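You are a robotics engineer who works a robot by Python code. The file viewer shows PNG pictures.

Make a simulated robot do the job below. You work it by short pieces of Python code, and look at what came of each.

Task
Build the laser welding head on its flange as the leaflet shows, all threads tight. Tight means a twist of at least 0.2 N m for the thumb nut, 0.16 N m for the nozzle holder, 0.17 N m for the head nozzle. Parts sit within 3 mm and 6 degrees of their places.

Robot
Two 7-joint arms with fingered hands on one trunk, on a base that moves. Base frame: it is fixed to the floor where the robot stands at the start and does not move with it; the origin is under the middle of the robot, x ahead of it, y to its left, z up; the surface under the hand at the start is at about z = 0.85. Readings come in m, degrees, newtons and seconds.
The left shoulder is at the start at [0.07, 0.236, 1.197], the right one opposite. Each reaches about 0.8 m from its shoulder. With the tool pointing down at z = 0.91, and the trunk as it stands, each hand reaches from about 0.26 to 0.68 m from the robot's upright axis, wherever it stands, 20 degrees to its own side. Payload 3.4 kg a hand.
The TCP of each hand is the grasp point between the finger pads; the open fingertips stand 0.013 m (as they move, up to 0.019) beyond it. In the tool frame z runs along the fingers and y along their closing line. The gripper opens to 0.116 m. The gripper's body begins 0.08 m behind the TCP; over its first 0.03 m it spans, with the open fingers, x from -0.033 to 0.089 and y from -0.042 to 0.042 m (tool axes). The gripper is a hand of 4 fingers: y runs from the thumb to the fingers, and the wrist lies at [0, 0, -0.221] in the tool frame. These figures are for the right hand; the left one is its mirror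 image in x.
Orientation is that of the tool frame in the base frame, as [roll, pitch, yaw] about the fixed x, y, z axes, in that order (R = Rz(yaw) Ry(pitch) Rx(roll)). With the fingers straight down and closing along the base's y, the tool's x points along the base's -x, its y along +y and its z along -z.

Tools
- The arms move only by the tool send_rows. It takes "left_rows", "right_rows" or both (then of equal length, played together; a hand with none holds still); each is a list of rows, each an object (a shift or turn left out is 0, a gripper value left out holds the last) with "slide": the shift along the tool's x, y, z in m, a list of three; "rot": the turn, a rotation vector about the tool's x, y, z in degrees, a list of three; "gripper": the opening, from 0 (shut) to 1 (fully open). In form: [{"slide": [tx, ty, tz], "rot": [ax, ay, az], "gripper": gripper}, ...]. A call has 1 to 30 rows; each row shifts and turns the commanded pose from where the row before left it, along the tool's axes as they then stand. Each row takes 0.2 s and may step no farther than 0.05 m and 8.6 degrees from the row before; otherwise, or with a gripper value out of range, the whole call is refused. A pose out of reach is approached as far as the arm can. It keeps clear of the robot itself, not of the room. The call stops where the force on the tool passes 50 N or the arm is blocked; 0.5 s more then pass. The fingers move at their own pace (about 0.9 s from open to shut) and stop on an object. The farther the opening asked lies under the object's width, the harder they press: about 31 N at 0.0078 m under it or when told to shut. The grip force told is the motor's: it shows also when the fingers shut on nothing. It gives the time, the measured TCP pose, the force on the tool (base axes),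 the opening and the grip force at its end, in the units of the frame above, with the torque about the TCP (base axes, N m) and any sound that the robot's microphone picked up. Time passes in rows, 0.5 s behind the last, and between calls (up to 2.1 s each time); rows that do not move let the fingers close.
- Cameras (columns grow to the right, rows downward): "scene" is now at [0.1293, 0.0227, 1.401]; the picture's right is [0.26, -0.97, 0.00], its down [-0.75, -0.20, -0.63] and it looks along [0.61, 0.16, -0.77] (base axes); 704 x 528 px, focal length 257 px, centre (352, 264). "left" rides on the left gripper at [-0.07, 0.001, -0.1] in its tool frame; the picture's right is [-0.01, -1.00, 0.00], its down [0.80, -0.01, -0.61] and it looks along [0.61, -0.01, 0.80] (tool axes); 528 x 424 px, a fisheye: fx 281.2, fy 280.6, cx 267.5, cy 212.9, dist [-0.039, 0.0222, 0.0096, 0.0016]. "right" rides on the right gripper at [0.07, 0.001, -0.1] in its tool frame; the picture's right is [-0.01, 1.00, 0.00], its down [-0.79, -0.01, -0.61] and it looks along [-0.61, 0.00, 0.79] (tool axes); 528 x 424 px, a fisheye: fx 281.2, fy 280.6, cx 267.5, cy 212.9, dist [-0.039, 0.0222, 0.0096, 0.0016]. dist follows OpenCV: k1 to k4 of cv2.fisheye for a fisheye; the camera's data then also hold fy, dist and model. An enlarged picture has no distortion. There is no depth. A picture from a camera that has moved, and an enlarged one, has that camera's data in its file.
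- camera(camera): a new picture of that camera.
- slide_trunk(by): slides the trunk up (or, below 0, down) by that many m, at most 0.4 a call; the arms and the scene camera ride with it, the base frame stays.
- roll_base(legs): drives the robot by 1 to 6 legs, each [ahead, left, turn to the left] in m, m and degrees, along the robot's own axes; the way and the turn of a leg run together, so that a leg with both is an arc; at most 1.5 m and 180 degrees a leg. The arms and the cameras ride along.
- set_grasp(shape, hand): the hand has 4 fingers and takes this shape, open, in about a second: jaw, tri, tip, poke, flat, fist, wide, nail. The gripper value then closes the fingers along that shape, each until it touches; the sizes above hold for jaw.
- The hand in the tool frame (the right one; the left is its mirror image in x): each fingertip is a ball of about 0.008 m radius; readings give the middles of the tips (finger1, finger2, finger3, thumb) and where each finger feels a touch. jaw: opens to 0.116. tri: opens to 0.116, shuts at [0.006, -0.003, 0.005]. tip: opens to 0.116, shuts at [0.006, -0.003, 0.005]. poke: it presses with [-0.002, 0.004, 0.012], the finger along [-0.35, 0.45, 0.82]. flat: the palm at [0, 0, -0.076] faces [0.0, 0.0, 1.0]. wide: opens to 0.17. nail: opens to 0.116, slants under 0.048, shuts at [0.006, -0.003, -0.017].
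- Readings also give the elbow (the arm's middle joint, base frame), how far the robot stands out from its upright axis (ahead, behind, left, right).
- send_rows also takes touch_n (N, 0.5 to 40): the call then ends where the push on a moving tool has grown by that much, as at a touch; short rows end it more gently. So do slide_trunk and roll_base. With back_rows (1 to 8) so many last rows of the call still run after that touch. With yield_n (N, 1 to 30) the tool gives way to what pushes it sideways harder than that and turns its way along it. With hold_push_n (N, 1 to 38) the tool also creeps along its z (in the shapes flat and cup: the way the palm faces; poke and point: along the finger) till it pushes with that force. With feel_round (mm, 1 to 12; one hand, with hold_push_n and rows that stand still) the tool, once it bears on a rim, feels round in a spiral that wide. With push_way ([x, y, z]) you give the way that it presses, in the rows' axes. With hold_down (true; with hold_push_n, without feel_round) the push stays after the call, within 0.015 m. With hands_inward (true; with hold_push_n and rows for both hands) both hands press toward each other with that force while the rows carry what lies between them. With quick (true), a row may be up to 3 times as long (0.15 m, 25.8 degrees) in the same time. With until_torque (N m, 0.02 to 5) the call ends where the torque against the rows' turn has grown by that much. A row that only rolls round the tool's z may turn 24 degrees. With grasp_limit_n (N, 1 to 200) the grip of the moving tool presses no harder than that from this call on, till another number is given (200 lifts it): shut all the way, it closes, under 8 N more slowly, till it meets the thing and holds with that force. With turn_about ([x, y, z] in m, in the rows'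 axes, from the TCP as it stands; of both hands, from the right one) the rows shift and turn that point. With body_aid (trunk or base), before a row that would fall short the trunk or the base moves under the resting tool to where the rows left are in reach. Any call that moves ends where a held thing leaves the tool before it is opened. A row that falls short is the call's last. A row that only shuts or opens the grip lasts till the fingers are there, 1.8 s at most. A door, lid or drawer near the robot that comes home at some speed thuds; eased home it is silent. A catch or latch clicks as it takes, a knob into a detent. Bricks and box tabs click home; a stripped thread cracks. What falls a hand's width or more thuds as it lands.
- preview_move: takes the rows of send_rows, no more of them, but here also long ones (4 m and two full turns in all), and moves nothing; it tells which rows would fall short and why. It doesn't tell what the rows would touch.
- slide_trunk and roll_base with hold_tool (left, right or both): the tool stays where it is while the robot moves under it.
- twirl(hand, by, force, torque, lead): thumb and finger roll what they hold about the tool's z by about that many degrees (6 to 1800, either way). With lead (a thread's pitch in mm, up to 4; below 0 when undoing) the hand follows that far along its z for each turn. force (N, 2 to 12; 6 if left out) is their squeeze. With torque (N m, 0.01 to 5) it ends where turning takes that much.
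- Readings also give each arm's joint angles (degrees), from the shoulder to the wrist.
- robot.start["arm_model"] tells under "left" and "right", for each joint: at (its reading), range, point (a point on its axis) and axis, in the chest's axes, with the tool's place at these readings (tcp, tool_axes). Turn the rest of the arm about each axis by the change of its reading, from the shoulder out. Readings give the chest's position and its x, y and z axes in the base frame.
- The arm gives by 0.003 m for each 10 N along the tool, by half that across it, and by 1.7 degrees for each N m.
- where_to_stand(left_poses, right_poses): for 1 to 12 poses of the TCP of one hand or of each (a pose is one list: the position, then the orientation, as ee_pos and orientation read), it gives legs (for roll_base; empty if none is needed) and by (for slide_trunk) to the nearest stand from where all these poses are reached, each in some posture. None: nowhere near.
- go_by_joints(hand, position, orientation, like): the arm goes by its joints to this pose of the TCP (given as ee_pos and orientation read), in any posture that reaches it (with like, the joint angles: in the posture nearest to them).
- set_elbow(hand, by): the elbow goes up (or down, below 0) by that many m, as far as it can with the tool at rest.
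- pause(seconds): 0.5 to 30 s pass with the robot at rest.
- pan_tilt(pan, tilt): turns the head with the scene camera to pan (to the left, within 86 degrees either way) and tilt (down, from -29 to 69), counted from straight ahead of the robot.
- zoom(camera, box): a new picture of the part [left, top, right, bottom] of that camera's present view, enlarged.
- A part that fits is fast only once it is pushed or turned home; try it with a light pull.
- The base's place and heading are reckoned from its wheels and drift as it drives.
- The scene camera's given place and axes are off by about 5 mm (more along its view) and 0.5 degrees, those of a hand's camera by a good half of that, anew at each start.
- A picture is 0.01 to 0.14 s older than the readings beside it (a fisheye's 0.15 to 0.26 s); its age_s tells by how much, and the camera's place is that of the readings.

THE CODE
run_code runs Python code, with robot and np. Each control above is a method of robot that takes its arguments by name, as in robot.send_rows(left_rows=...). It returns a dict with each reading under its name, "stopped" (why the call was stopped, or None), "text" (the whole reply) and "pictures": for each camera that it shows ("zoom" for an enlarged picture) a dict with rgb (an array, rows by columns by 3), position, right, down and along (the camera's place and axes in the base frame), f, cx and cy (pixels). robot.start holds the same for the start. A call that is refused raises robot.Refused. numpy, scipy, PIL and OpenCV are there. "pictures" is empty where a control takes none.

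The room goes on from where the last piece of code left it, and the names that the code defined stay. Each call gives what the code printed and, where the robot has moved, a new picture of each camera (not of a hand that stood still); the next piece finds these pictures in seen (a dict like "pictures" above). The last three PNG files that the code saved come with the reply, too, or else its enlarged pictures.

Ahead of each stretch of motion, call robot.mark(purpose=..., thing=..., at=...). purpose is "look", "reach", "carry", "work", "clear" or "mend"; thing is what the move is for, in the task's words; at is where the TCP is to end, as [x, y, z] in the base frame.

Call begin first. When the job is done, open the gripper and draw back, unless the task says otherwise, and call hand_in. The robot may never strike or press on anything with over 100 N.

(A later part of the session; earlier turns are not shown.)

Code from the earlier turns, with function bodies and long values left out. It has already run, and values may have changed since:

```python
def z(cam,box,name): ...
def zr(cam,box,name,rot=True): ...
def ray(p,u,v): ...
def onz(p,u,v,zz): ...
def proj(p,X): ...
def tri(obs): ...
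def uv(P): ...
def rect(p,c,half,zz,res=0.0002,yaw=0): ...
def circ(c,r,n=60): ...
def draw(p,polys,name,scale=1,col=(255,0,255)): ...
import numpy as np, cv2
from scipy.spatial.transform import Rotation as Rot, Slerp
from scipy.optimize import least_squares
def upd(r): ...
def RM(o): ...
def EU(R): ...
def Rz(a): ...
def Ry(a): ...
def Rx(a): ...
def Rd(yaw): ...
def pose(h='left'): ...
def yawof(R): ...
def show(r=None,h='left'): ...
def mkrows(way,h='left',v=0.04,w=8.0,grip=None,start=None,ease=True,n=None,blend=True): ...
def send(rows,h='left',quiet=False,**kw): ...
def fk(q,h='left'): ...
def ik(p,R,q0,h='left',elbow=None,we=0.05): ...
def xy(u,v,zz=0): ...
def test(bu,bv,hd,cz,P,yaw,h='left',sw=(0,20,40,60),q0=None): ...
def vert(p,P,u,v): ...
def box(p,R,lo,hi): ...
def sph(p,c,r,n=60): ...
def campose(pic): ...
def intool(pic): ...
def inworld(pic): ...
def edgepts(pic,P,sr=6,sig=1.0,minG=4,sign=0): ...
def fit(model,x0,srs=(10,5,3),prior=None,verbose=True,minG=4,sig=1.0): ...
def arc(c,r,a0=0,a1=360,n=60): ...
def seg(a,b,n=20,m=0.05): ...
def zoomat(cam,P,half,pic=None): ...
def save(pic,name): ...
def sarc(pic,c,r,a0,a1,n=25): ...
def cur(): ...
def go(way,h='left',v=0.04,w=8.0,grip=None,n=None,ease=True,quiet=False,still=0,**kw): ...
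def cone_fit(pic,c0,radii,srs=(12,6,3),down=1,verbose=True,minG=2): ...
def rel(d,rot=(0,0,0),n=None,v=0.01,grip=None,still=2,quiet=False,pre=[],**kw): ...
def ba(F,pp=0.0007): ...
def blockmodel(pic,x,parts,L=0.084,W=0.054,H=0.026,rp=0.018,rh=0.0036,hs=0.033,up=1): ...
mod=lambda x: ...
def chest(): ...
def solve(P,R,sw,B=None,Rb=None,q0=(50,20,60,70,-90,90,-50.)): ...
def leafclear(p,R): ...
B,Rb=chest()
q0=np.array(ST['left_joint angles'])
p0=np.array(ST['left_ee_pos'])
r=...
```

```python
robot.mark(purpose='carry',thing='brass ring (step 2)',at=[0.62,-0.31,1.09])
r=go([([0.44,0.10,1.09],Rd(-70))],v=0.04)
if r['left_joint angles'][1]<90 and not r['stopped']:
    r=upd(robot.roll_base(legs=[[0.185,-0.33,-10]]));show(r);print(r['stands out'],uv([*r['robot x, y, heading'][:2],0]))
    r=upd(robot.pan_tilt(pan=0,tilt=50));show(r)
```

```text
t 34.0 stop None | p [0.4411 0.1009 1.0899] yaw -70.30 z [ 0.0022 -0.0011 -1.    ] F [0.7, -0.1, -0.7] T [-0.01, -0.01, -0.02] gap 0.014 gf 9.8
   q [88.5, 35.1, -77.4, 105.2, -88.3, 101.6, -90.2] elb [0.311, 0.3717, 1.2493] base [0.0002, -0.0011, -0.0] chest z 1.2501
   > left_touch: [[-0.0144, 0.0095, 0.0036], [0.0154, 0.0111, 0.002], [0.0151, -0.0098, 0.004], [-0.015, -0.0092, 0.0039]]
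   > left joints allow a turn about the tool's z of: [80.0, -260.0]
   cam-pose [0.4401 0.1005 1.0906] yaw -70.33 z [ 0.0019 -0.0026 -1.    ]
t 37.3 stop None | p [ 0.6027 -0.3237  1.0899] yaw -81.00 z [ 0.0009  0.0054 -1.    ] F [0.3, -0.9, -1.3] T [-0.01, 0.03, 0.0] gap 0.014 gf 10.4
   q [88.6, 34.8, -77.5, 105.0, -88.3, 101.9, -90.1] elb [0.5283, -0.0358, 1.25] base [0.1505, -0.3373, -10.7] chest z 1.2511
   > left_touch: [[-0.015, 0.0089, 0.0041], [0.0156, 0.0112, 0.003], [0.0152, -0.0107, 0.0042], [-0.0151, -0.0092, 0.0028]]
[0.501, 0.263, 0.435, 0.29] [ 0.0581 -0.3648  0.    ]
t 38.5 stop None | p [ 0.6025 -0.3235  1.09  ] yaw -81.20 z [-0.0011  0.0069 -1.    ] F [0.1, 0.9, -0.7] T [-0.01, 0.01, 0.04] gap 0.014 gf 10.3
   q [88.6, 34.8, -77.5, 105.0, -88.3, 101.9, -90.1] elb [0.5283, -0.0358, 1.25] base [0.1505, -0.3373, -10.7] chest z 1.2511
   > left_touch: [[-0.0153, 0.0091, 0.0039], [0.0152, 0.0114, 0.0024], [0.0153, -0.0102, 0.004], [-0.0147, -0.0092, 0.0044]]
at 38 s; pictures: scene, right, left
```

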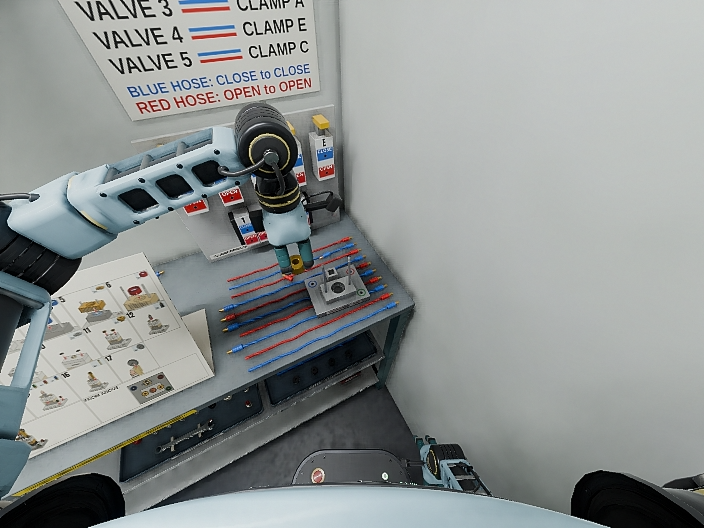

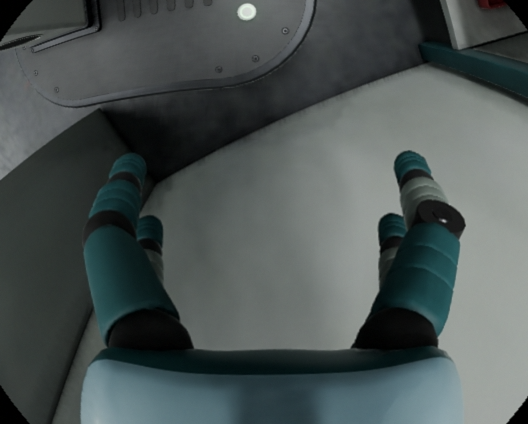

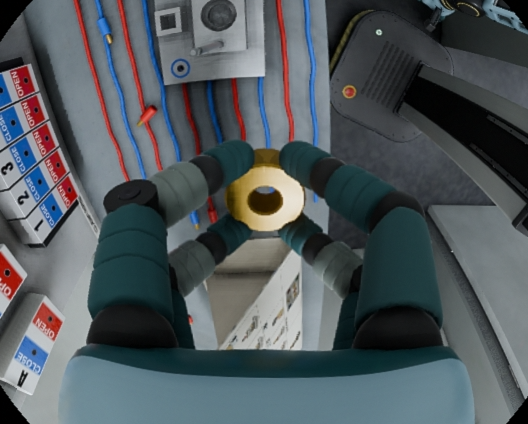

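```python
f2=z('scene',[296,243,384,323],'a.png')
h2=z('left',[150,0,270,100],'b.png')
print(f2['position'],f2['along'])
```

```text
[ 0.2801 -0.3651  1.4553] [ 0.6299 -0.1203 -0.7673]
at 38 s; pictures: a.png, b.png
```

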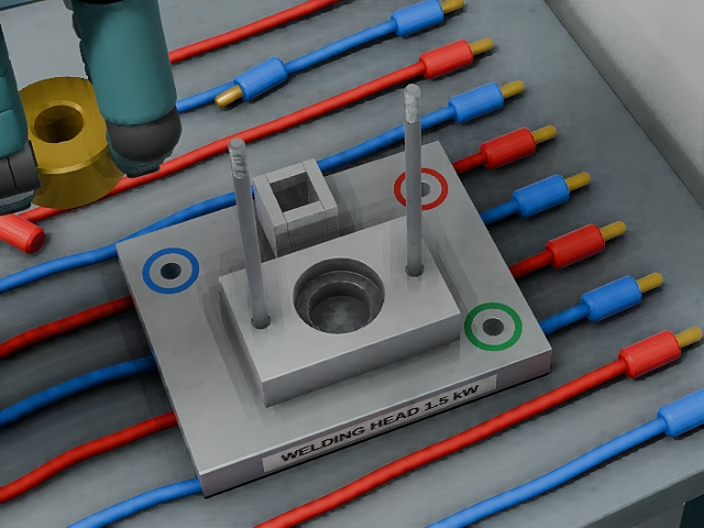

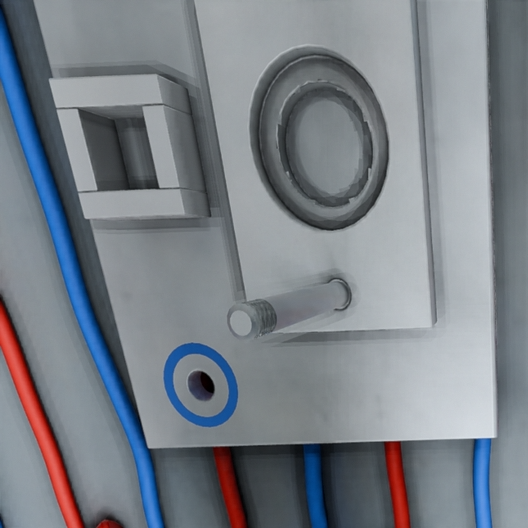

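```python
wh=inworld(h2)
c=onz(wh,319,138,0.886);print(c,onz(wh,341,295,0.886))
mod=lambda x:blockmodel(wh,x,['p','x+','y+','y-'],rp=x[4],L=0.084)
a0=np.degrees(np.arctan2(*(onz(wh,341,295,0.886)-c)[1::-1]));print(a0)
x=fit(mod,[*c,a0,.019],srs=(5,3,2),minG=1.5);draw(wh,[m[1] for m in mod(x)],'b.png',2)
XF=x.copy()
print(vert(wh,c+0.033*np.array([np.cos(np.radians(x[3])),np.sin(np.radians(x[3])),0]),240,322))
c=onz(f2,338,295,0.886)
mod=lambda x:blockmodel(f2,x,['p','x+','x-','y+','y-'],rp=x[4],L=0.084)
x=fit(mod,[*c,a0,.019],srs=(5,3,2),minG=1.5);draw(f2,[m[1] for m in mod(x)],'a.png',2)
ex=np.array([np.cos(np.radians(x[3])),np.sin(np.radians(x[3])),0])
print(vert(f2,x[:3]+.033*ex,236,144),vert(f2,x[:3]-.033*ex,412,89))
```

```text
[ 0.6668 -0.4069  0.886 ] [ 0.6593 -0.373   0.886 ]
102.38330858055905
fit [  0.6662  -0.4057   0.8882 100.9101   0.0186] n 130 of 140 inl 0.98 med 0.24 px
(array([ 0.6602, -0.3738,  1.0006]), np.float64(0.0007832917641045252))
fit [  0.6699  -0.4017   0.8906 101.7771   0.0185] n 159 of 160 inl 0.99 med 0.02 px
(array([ 0.6632, -0.3691,  1.0012]), np.float64(0.0003196801818640403)) (array([ 0.6767, -0.4338,  1.0015]), np.float64(0.0001664717147068583))
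at 38 s; pictures: b.png, a.png
```

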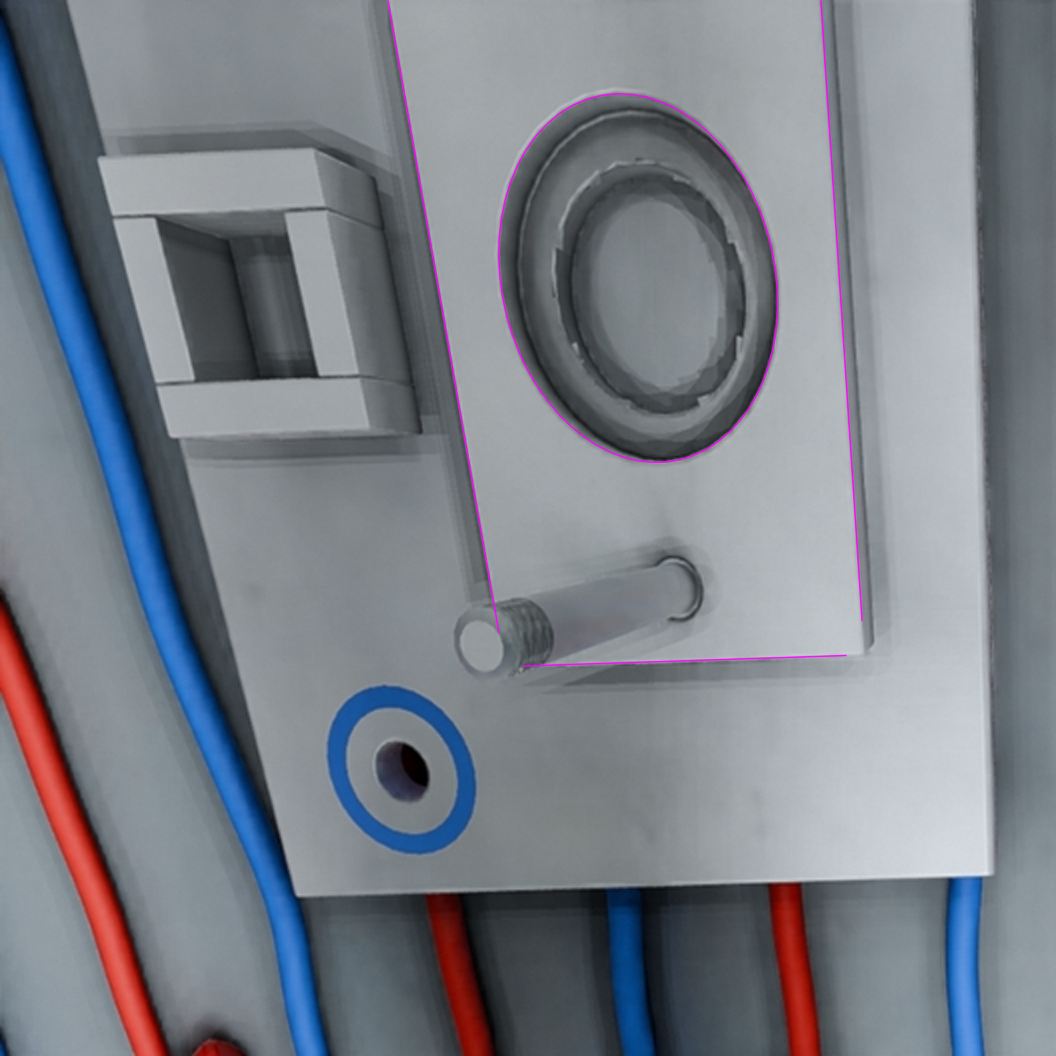

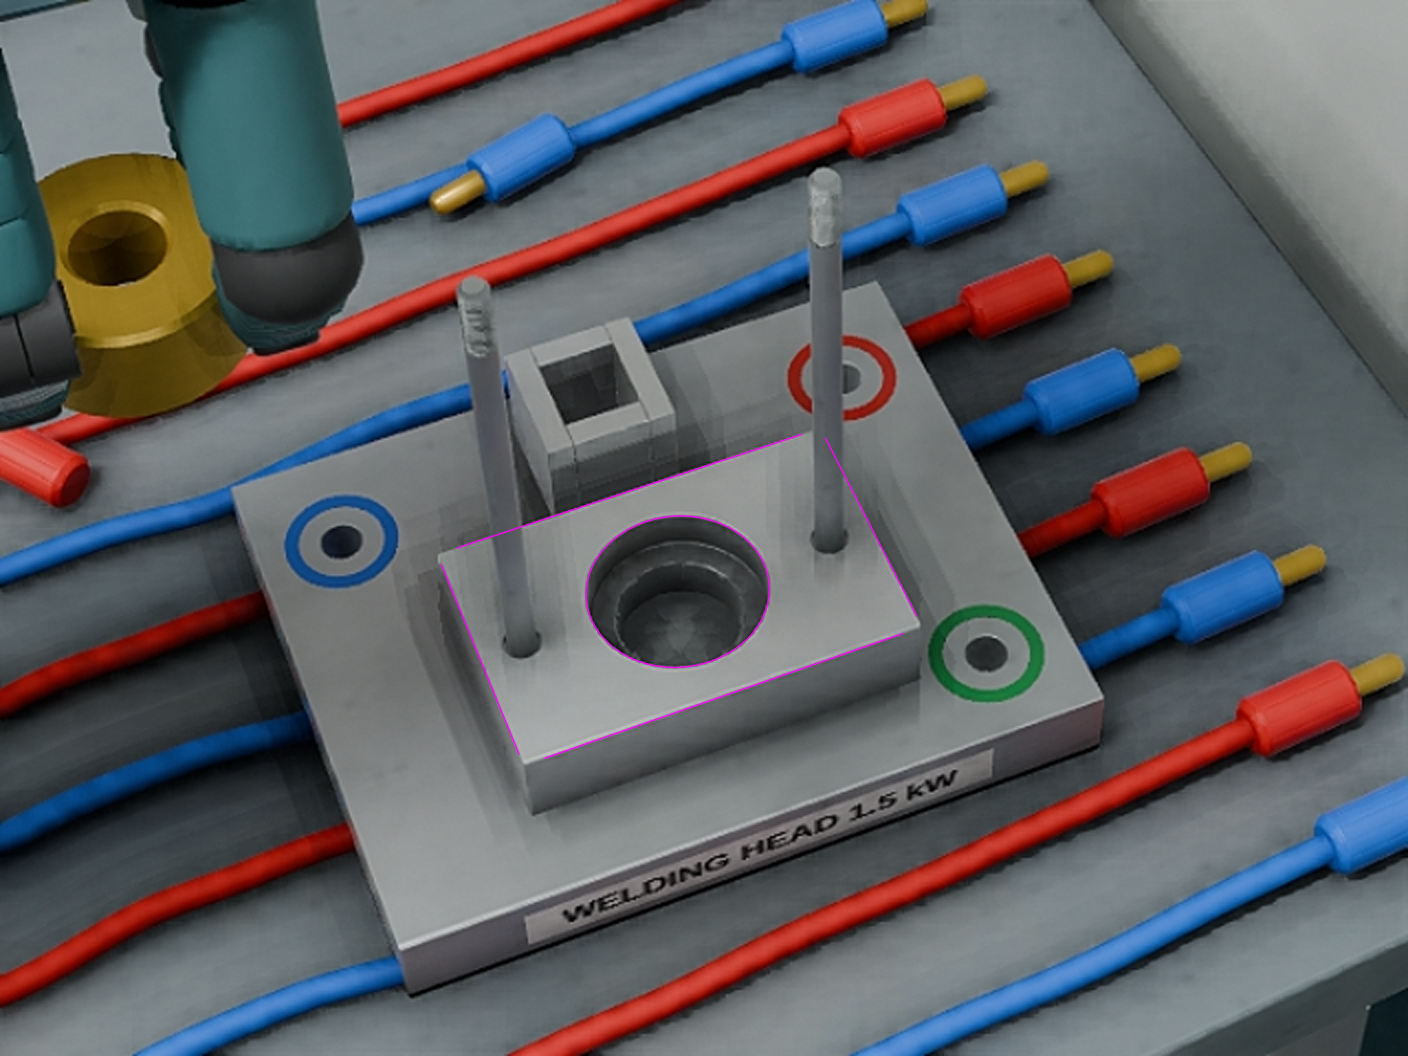

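```python
robot.mark(purpose='carry',thing='brass ring (step 2)',at=[0.666,-0.406,0.99])
r=go([([0.666,-0.4057,1.045],Rd(-78.6)),([0.666,-0.4057,1.025],Rd(-78.6))],v=0.025,still=2)
h3=z('left',[185,30,345,190],'a.png');h3r=z('left',[200,130,330,260],'b.png')
```

```text
t 41.1 stop None | p [ 0.6664 -0.4064  1.026 ] yaw -78.80 z [ 0.0024  0.0058 -1.    ] F [-0.5, 0.1, -0.8] T [0.03, -0.03, 0.01] gap 0.014 gf 10.4
   q [85.1, 15.1, -83.4, 75.7, -96.3, 94.1, -97.7] elb [0.5394, -0.1307, 1.23] base [0.1505, -0.3373, -10.7] chest z 1.2511
   > left_mean force: [-0.31, 0.18, -1.29]
   > left_touch: [[-0.0155, 0.0096, 0.0038], [0.0146, 0.0112, 0.003], [0.0155, -0.0103, 0.0041], [-0.0144, -0.0082, 0.0042]]
   > right_mean force: [-0.01, -0.05, -0.15]
   > left joints allow a turn about the tool's z of: [70.0, -270.0]
   cam-pose [ 0.6672 -0.4069  1.0266] yaw -78.70 z [ 0.0037  0.0034 -1.    ]
at 41 s; pictures: scene, left, a.png, b.png
```

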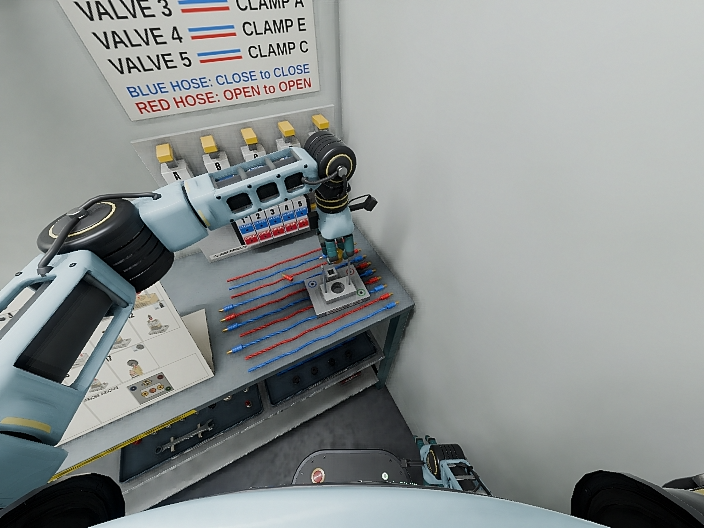

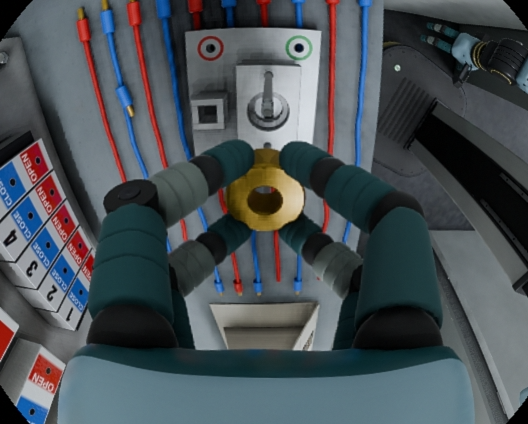

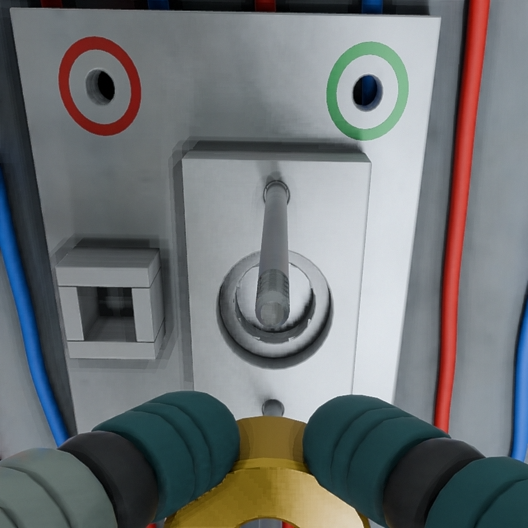

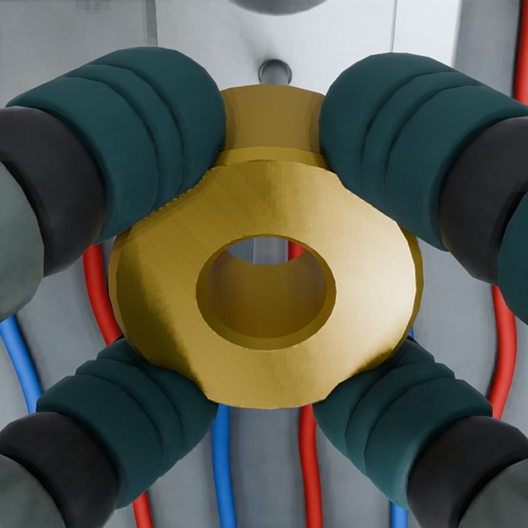

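```python
wh=inworld(h3)
c=onz(wh,275,306,0.888);print(c)
mod=lambda x:blockmodel(wh,x,['x-','y+','y-'])+[(wh,arc(x[:3],x[4],-60,245))]
x=fit(mod,[*c,101.4,.0185],srs=(5,3,2),minG=1.5);draw(wh,[m[1] for m in mod(x)],'a.png',2)
XF=x.copy()
ex=np.array([np.cos(np.radians(x[3])),np.sin(np.radians(x[3])),0]);ey=np.array([-ex[1],ex[0],0])
print('rod',vert(wh,x[:3]-.033*ex,272,318))
for nm,q in (('red',(100,87)),('green',(367,91))):
    P=onz(wh,*q,x[2]-0.018)-x[:3];print(nm,P@ex,P@ey)
def tcirc(x,r,dz,a0=0,a1=360,n=60):
    Rt=Rot.from_rotvec([x[3],x[4],0]).as_matrix();return arc([0,0,dz],r,a0,a1,n)@Rt.T+np.array(x[:3])
tr=intool(h3r)
mod=lambda x:[(tr,tcirc(x,.008,0)),(tr,tcirc(x,.018,.001,-100,-60,15)),(tr,tcirc(x,.018,.001,60,100,15)),(tr,tcirc(x,.017,0,-25,25,15)),(tr,tcirc(x,.018,.001,165,195,15)),(tr,tcirc(x,.018,.017,163,197,15))]
x=fit(mod,[*onz(tr,266,293,0.0005),0,0],srs=(5,3,2),minG=1.5);draw(tr,[m[1] for m in mod(x)],'b.png',2)
XR=x.copy();print(np.degrees(x[3:]),'bottom',tcirc(x,0,.018)[0])
pc,Rc=campose(h3);print('pocket in tool',Rc.T@(XF[:3]-pc),'up in tool',Rc[2])
```

```text
[ 0.6681 -0.4068  0.888 ]
fit [  0.6679  -0.4057   0.8902 100.9433   0.0186] n 136 of 140 inl 0.98 med 0.09 px
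rod (array([ 0.6745, -0.438 ,  1.0022]), np.float64(0.00035326451571692435))
red -0.05740205226951567 -0.05175113688842
green -0.057636042504047004 0.025649514398747308
fit [ 0.0002  0.0014 -0.0001 -0.0122  0.0159] n 135 of 135 inl 0.99 med 0.24 px
[-0.7012  0.9138] bottom [0.0005 0.0017 0.0179]
pocket in tool [0.0007 0.0003 0.1364] up in tool [ 0.0026  0.0043 -1.    ]
at 41 s; pictures: a.png, b.png
```

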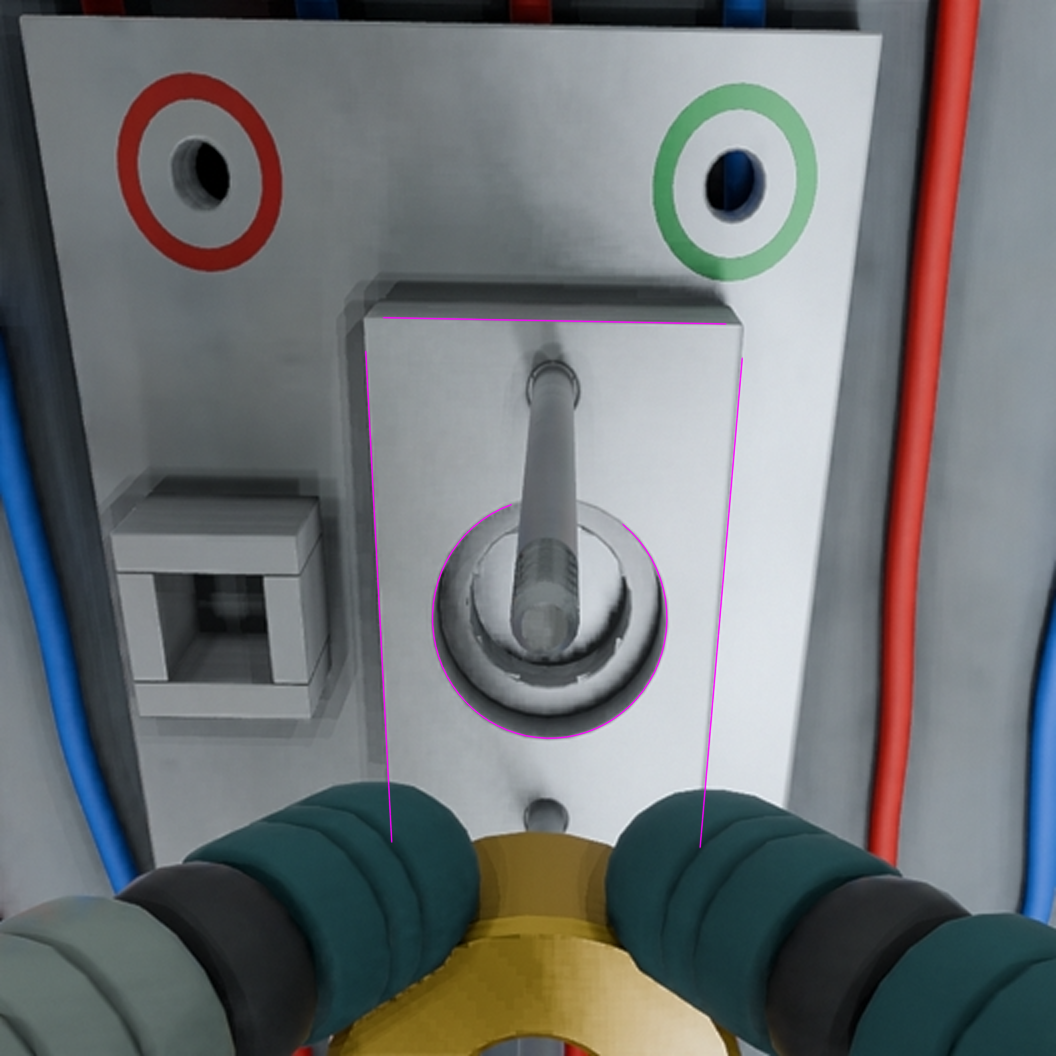

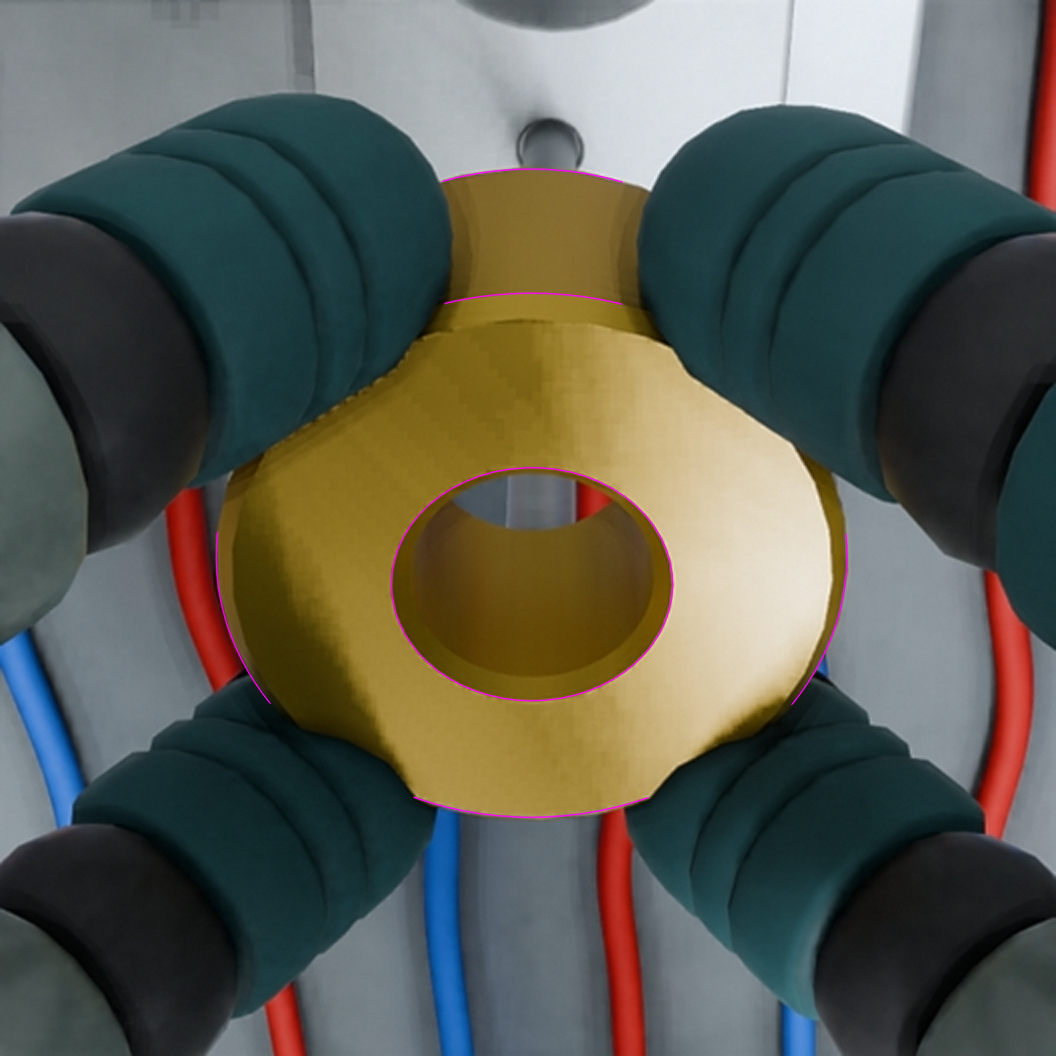

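```python
robot.mark(purpose='carry',thing='brass ring (step 2)',at=[0.668,-0.406,0.93])
Rg=Rd(-78.9)
tgt=XF[:3]-Rg@np.array([0.0003,0.0015,0.040])
r=go([(tgt,Rg)],v=0.015,still=2)
h4=z('left',[190,80,340,230],'a.png')
f4=z('scene',[305,245,375,305],'b.png')
```

```text
t 44.0 stop None | p [ 0.6651 -0.4064  0.9276] yaw -78.70 z [ 0.0003 -0.0017 -1.    ] F [0.1, -0.3, -1.0] T [0.04, -0.01, 0.0] gap 0.014 gf 9.7
   q [76.6, 14.5, -88.7, 72.7, -102.0, 84.0, -99.1] elb [0.5301, -0.1328, 1.1897] base [0.1505, -0.3373, -10.7] chest z 1.2511
   > left_mean force: [0.05, 0.07, -1.35]
   > left_touch: [[-0.015, 0.0085, 0.0046], [0.0147, 0.0107, 0.0031], [0.0156, -0.0105, 0.004], [-0.0153, -0.0092, 0.0033]]
   > right_mean force: [-0.16, 0.01, -0.06]
   > left joints allow a turn about the tool's z of: [70.0, -280.0]
   cam-pose [ 0.6653 -0.407   0.9296] yaw -78.63 z [ 0.0018 -0.003  -1.    ]
at 44 s; pictures: scene, left, a.png, b.png
```

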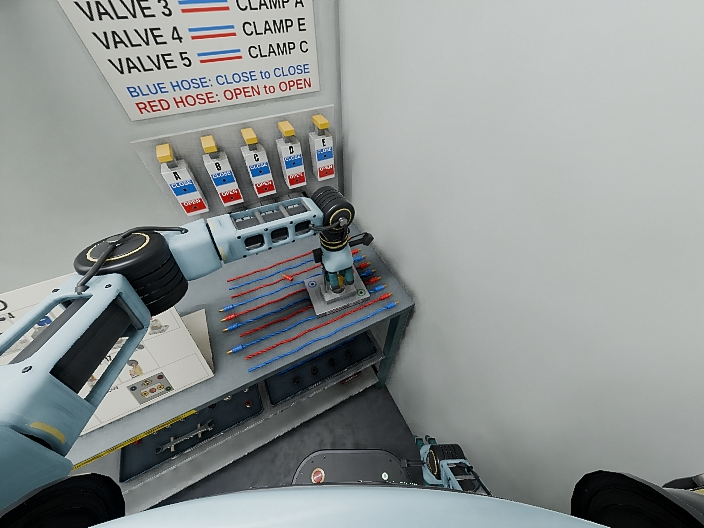

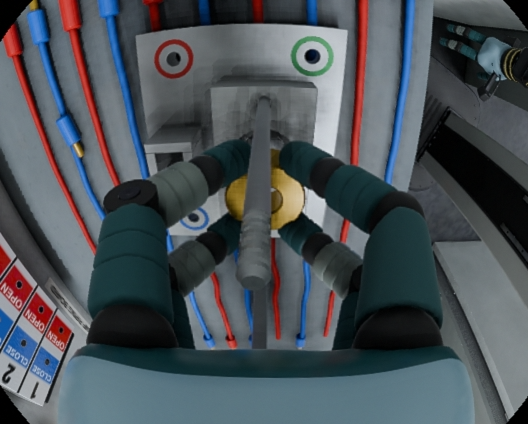

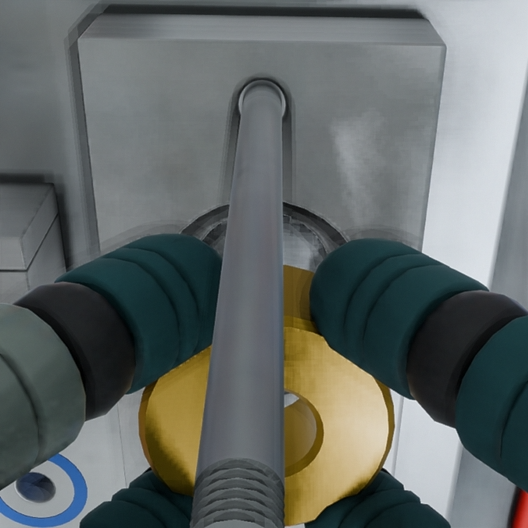

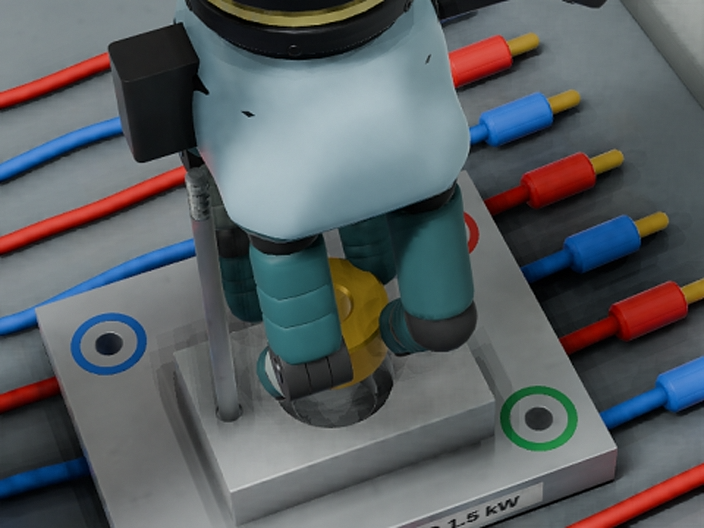

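```python
h4f=z('left',[130,15,360,245],'x.png')
def FR(x):
    a=np.radians(x[3]);return np.array(x[:3]),np.array([[np.cos(a),-np.sin(a),0],[np.sin(a),np.cos(a),0],[0,0,1]])
G=dict(dz=-0.018,rx=-0.0575,ry=-0.0517,gy=0.0256,ro=0.012,ri=0.009,px=0.072,pyf=0.044,pyb=-0.066)
def flparts(G):
    dz=G['dz'];P={}
    for nm,c in (('R',[G['rx'],G['ry'],dz]),('G',[G['rx'],G['gy'],dz]),('B',[-G['rx'],G['ry'],dz])):
        P[nm+'o']=arc(c,G['ro'],n=40);P[nm+'i']=arc(c,G['ri'],n=40)
    P['p']=arc([0,0,0],0.0185);P['x-']=seg([-.042,-.027,0],[-.042,.027,0]);P['x+']=seg([.042,-.027,0],[.042,.027,0])
    P['y+']=seg([-.042,.027,0],[.042,.027,0],30);P['y-']=seg([-.042,-.027,0],[.042,-.027,0],30)
    P['y+n']=seg([-.042,.027,0],[-.015,.027,0],15);P['y-n']=seg([-.042,-.027,0],[-.015,-.027,0],15)
    P['h-']=arc([-.033,0,0],.0033,70,290,20)
    P['X-']=seg([-G['px'],G['pyb'],dz],[-G['px'],G['pyf'],dz],30);P['X+']=seg([G['px'],G['pyb'],dz],[G['px'],G['pyf'],dz],30)
    P['Y+']=seg([-G['px'],G['pyf'],dz],[G['px'],G['pyf'],dz],30);P['Y-']=seg([-G['px'],G['pyb'],dz],[G['px'],G['pyb'],dz],30)
    return P
def flmodel(pic,x,parts,G=G):
    c,R=FR(x);P=flparts(G);return [(pic,P[k]@R.T+c) for k in parts]
c,R=FR(XF);w3=inworld(h3)
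for q in ((11,9),(440,17),(100,36),(100,49)): print(R.T@(onz(w3,*q,c[2]-0.018)-c))
cS,RS=FR([0.6699,-0.4017,0.8906,101.777])
for q in ((117,244),(438,142),(551,349),(200,474),(171,271),(493,327)): print(RS.T@(onz(f2,*q,cS[2]-0.018)-cS))
print(vert(f2,cS+RS@[.042,.027,0],267,406),vert(f2,onz(f2,200,474,cS[2]-0.018),205,497))
```

```text
[-0.0748 -0.074  -0.018 ]
[-0.0748  0.0442 -0.018 ]
[-0.0692 -0.0502 -0.018 ]
[-0.0663 -0.0506 -0.018 ]
[ 0.0743 -0.0729 -0.018 ]
[-0.0737 -0.0725 -0.018 ]
[-0.0738  0.0459 -0.018 ]
[ 0.0749  0.0455 -0.018 ]
[ 0.0572 -0.0505 -0.018 ]
[-0.0564  0.0271 -0.018 ]
(array([ 0.6349, -0.3668,  0.873 ]), np.float64(0.0006762535958410138)) (array([ 0.6101, -0.3377,  0.8541]), np.float64(3.4216084554911845e-05))
at 44 s; pictures: x.png
```

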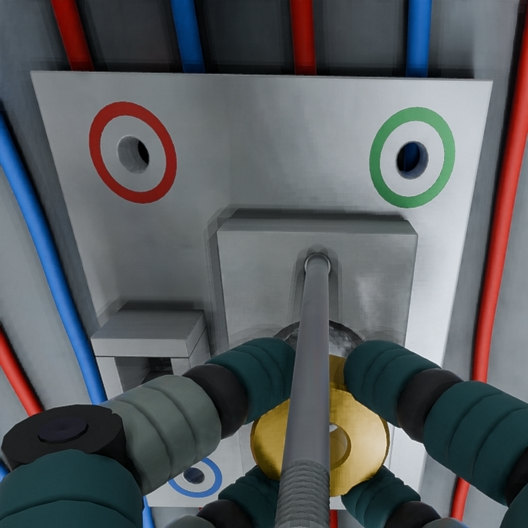

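```python
keys=['dz','rx','ry','gy','ro','ri','px','pyf','pyb']
G.update(dz=-0.018,rx=-0.057,ry=-0.051,gy=0.0265,ro=0.012,ri=0.009,px=0.0745,pyf=0.045,pyb=-0.0735)
w2,w3,w4=inworld(h2),inworld(h3),inworld(h4f)
def init2(pic,qa,Pa,qb_,Pb,zz):
    """two known plate points -> x,y,z,yaw (scale gives z)"""
    def f(x):
        c,R=FR(x);return np.concatenate([proj(pic,c+R@Pa)[0]-qa,proj(pic,c+R@Pb)[0]-qb_])
    return least_squares(f,[0.667,-0.405,zz,101.],x_scale='jac').x
Rp=np.array([G['rx'],G['ry'],G['dz']]);Gp=np.array([G['rx'],G['gy'],G['dz']]);Bp=Rp*[-1,1,1]
i3=init2(w3,(100,87),Rp,(367,91),Gp,.889);i4=init2(w4,(134,153.5),Rp,(412.5,159),Gp,.889);iS=init2(f2,(171,271),Bp,(493,327),Gp,.889)
print(i3,i4,iS)
V=[(w3,['Ro','Ri','Go','Gi','X-','p','x-']),(w4,['Ro','Ri','Go','Gi','X-','x-','y+n','y-n','h-']),(f2,['Ro','Bo','Bi','Go','Gi','X-','X+','Y+','Y-','p','x-','x+','y+','y-']),(w2,['Bo','Bi','X+','p','x+','Y+'])]
def mod(x):
    g=dict(zip(keys,x[:9]));out=[]
    for i,(pic,parts) in enumerate(V): out+=flmodel(pic,x[9+4*i:13+4*i],parts,g)
    return out
x=fit(mod,np.concatenate([[G[k] for k in keys],i3,i4,iS,[0.6662,-0.4057,0.8882,100.91]]),srs=(5,4,3,2),minG=1.5)
G.update(dict(zip(keys,x[:9])));print({k:round(v,5) for k,v in G.items()})
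draw(w4,list(P@FR(x[13:17])[1].T+x[13:16] for P in flparts(G).values()),'a.png',2)
draw(w3,list(P@FR(x[9:13])[1].T+x[9:12] for P in flparts(G).values()),'b.png',2)
XF=x[13:17];pc,Rc=campose(h4f);print('pocket in tool',Rc.T@(XF[:3]-pc),'up in tool',Rc[2])
```

```text
[  0.6686  -0.4061   0.8899 101.1165] [  0.6688  -0.4073   0.8902 100.9321] [  0.6699  -0.4015   0.8897 101.6401]
fit [ -0.0197  -0.0571  -0.052    0.026    0.0119   0.009    0.0751   0.0452  -0.0748   0.6679  -0.4057   0.8905 100.9313   0.6682  -0.4069   0.8911 101.0031
   0.6699  -0.4017   0.8905 101.7723   0.666   -0.4057   0.8893 101.0263] n 1210 of 1230 inl 0.98 med 0.01 px
{'dz': np.float64(-0.01974), 'rx': np.float64(-0.05708), 'ry': np.float64(-0.05203), 'gy': np.float64(0.02597), 'ro': np.float64(0.01194), 'ri': np.float64(0.00899), 'px': np.float64(0.07508), 'pyf': np.float64(0.04515), 'pyb': np.float64(-0.07477)}
pocket in tool [-0.0004  0.0028  0.0385] up in tool [-0.0033  0.0011 -1.    ]
at 44 s; pictures: a.png, b.png
```

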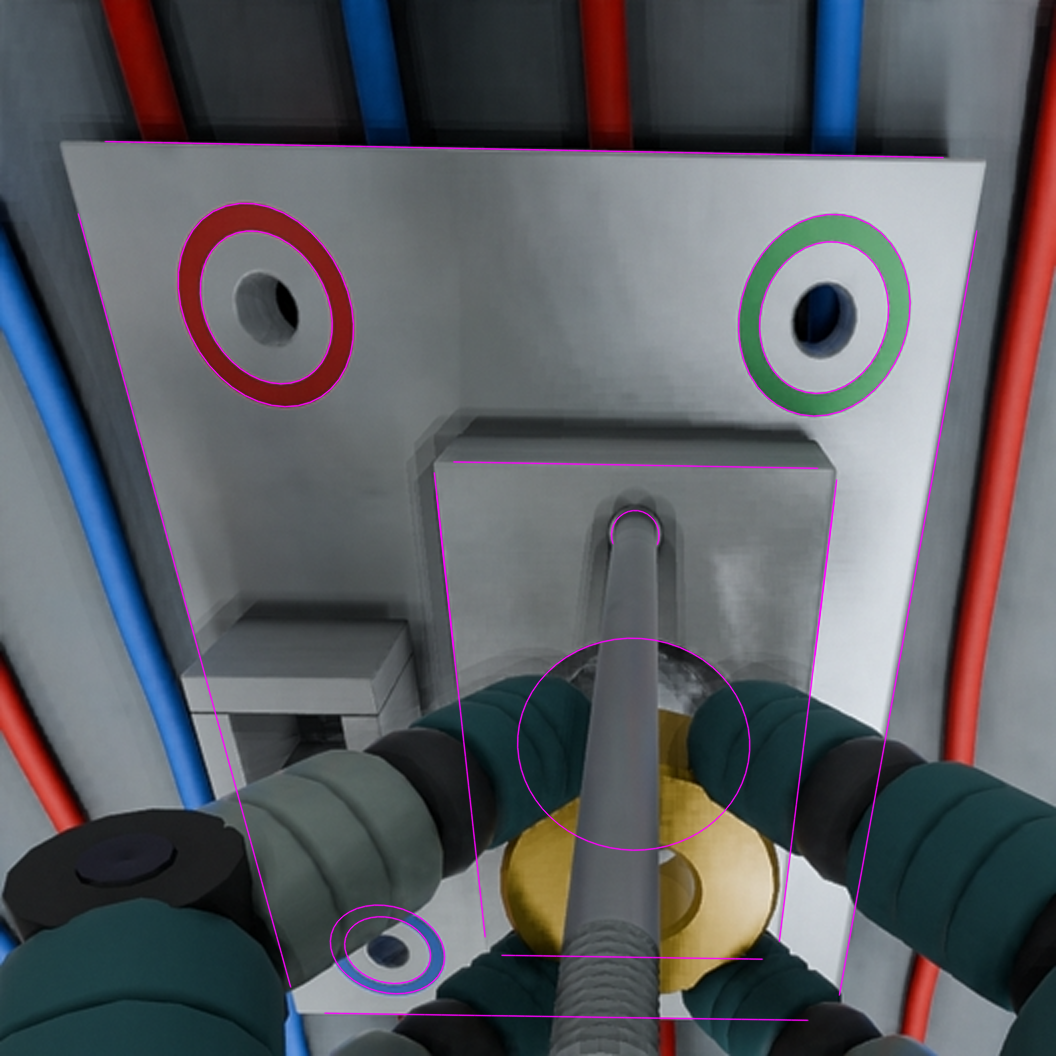

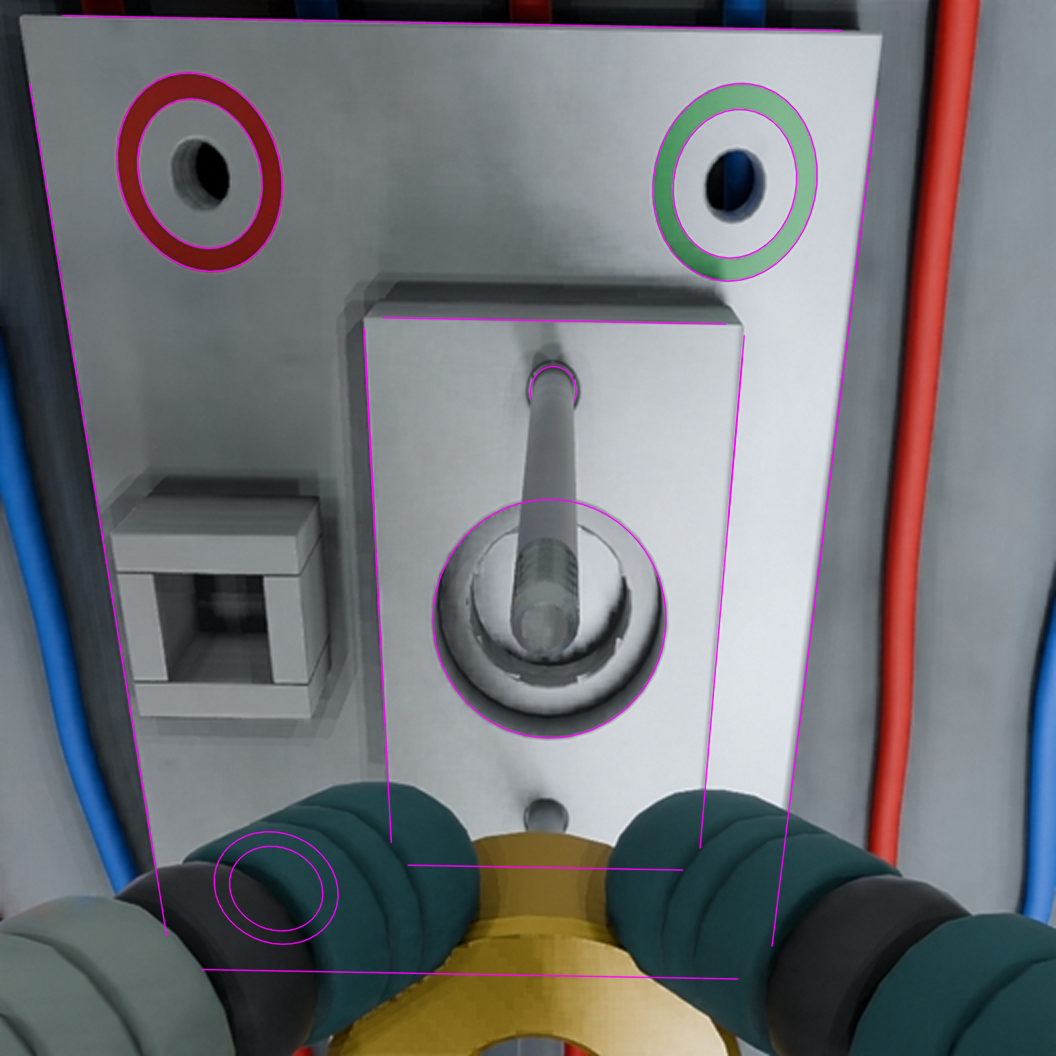

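```python
G.update(dz=-0.0198,rx=-0.057,ry=-0.052,gy=0.026,ro=0.012,ri=0.009,px=0.075,pyf=0.045,pyb=-0.075)
robot.mark(purpose='carry',thing='brass ring (step 2)',at=[0.667,-0.407,0.90])
r=send([{'slide':[-0.0008,0.0012,0.004]}]+[{'slide':[0,0,0.0015]}]*10+[{},{}],touch_n=2.0)
def flfit(pic,x0,parts,name=None,srs=(8,4,2)):
    w=inworld(pic) if pic['rgb'].shape[1]==528 else pic
    x=fit(lambda x:flmodel(w,x,parts),x0,srs=srs,minG=1.5)
    if name: draw(w,[P@FR(x)[1].T+x[:3] for P in flparts(G).values()],name,1)
    return x
h5=z('left',[130,25,360,255],'x.png')
x=flfit(h5,XF,['Ro','Ri','Go','Gi','x-','y+n','y-n'],'x.png')
pc,Rc=campose(h5);print('pocket in tool',Rc.T@(x[:3]-pc),'up in tool',Rc[2])
f5=z('scene',[305,245,375,305],'b.png')
```

```text
t 47.2 stop None | p [ 0.6668 -0.4065  0.9098] yaw -78.70 z [ 0.0014 -0.0068 -1.    ] F [-0.3, 0.8, -1.1] T [-0.07, 0.0, -0.01] gap 0.014 gf 9.7
   q [74.9, 13.5, -89.6, 70.5, -102.9, 81.8, -100.1] elb [0.5298, -0.1345, 1.1805] base [0.1505, -0.3373, -10.7] chest z 1.2511
   > left_mean force: [-0.22, 0.79, -0.68]
   > left_touch: [[-0.0141, 0.0097, 0.0038], [0.0144, 0.0112, 0.0028], [0.0161, -0.0095, 0.0043], [-0.0155, -0.0098, 0.0044]]
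   > right_mean force: [0.19, 0.16, -0.15]
   > left joints allow a turn about the tool's z of: [70.0, -280.0]
fit [  0.668   -0.4063   0.8899 100.9762] n 210 of 210 inl 1.00 med 0.01 px
pocket in tool [0.0005 0.0013 0.0195] up in tool [-0.0059  0.0016 -1.    ]
at 47 s; pictures: scene, left, x.png, b.png
```

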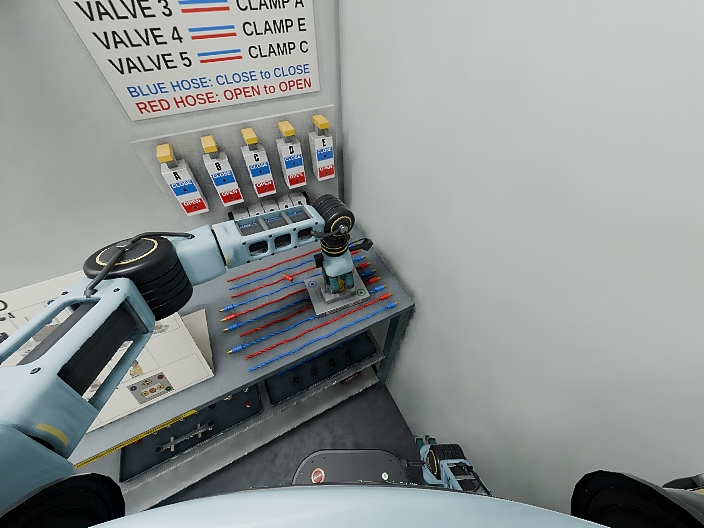

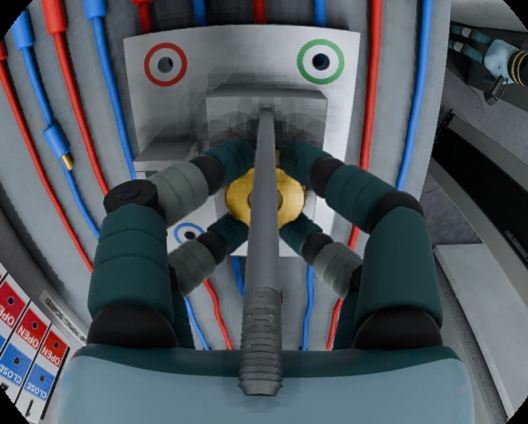

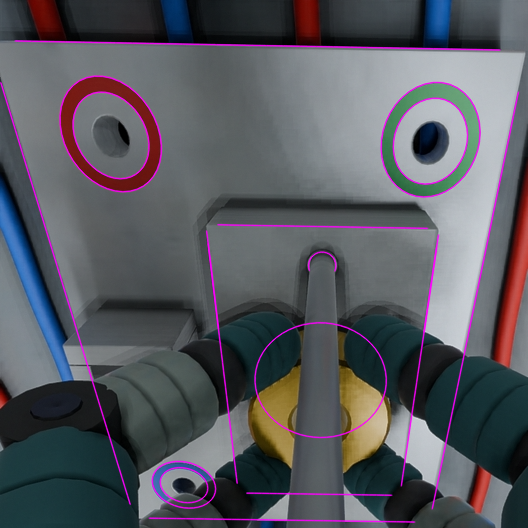

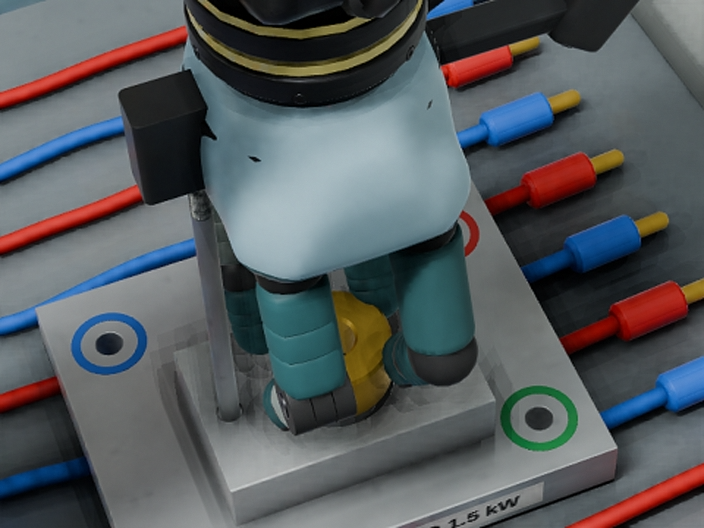

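```python
robot.mark(purpose='carry',thing='brass ring (step 2)',at=[0.667,-0.407,0.899])
r=send([{'slide':[0,-0.0003,0.001]}]+[{'slide':[0,0,0.0012]}]*9+[{},{}],touch_n=3.0)
h5=z('left',[130,25,360,255],'x.png')
x=flfit(h5,XF,['Ro','Ri','Go','Gi','x-','y+n','y-n'],'x.png')
pc,Rc=campose(h5);print('pocket in tool',Rc.T@(x[:3]-pc),'up in tool',Rc[2])
```

```text
t 49.6 stop stopped in row 9 (left hand): the force on the tool changed by as much as was asked; the commanded pose now lies on the row's line, as far along as the tool got | p [ 0.6667 -0.4055  0.9037] yaw -78.70 z [ 0.0027 -0.0048 -1.    ] F [-1.1, 0.5, 0.1] T [-0.05, -0.03, 0.0] gap 0.014 gf 9.7
   q [74.4, 13.3, -90.0, 69.8, -103.2, 81.2, -100.3] elb [0.5288, -0.1377, 1.1778] base [0.1505, -0.3373, -10.7] chest z 1.251
   > left_touch: [[-0.0149, 0.0089, 0.0025], [0.015, 0.0111, 0.0025], [0.0153, -0.01, 0.0046], [-0.0143, -0.0099, 0.0041]]
   > left joints allow a turn about the tool's z of: [70.0, -280.0]
   > stopped in row 9 (left hand): the force on the tool changed by as much as was asked; the commanded pose now lies on the row's line, as far along as the tool got
fit [  0.6677  -0.4055   0.8886 100.8908] n 210 of 210 inl 0.99 med 0.22 px
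pocket in tool [0.0003 0.0013 0.0129] up in tool [-0.0068  0.0003 -1.    ]
at 50 s; pictures: scene, left, x.png
```

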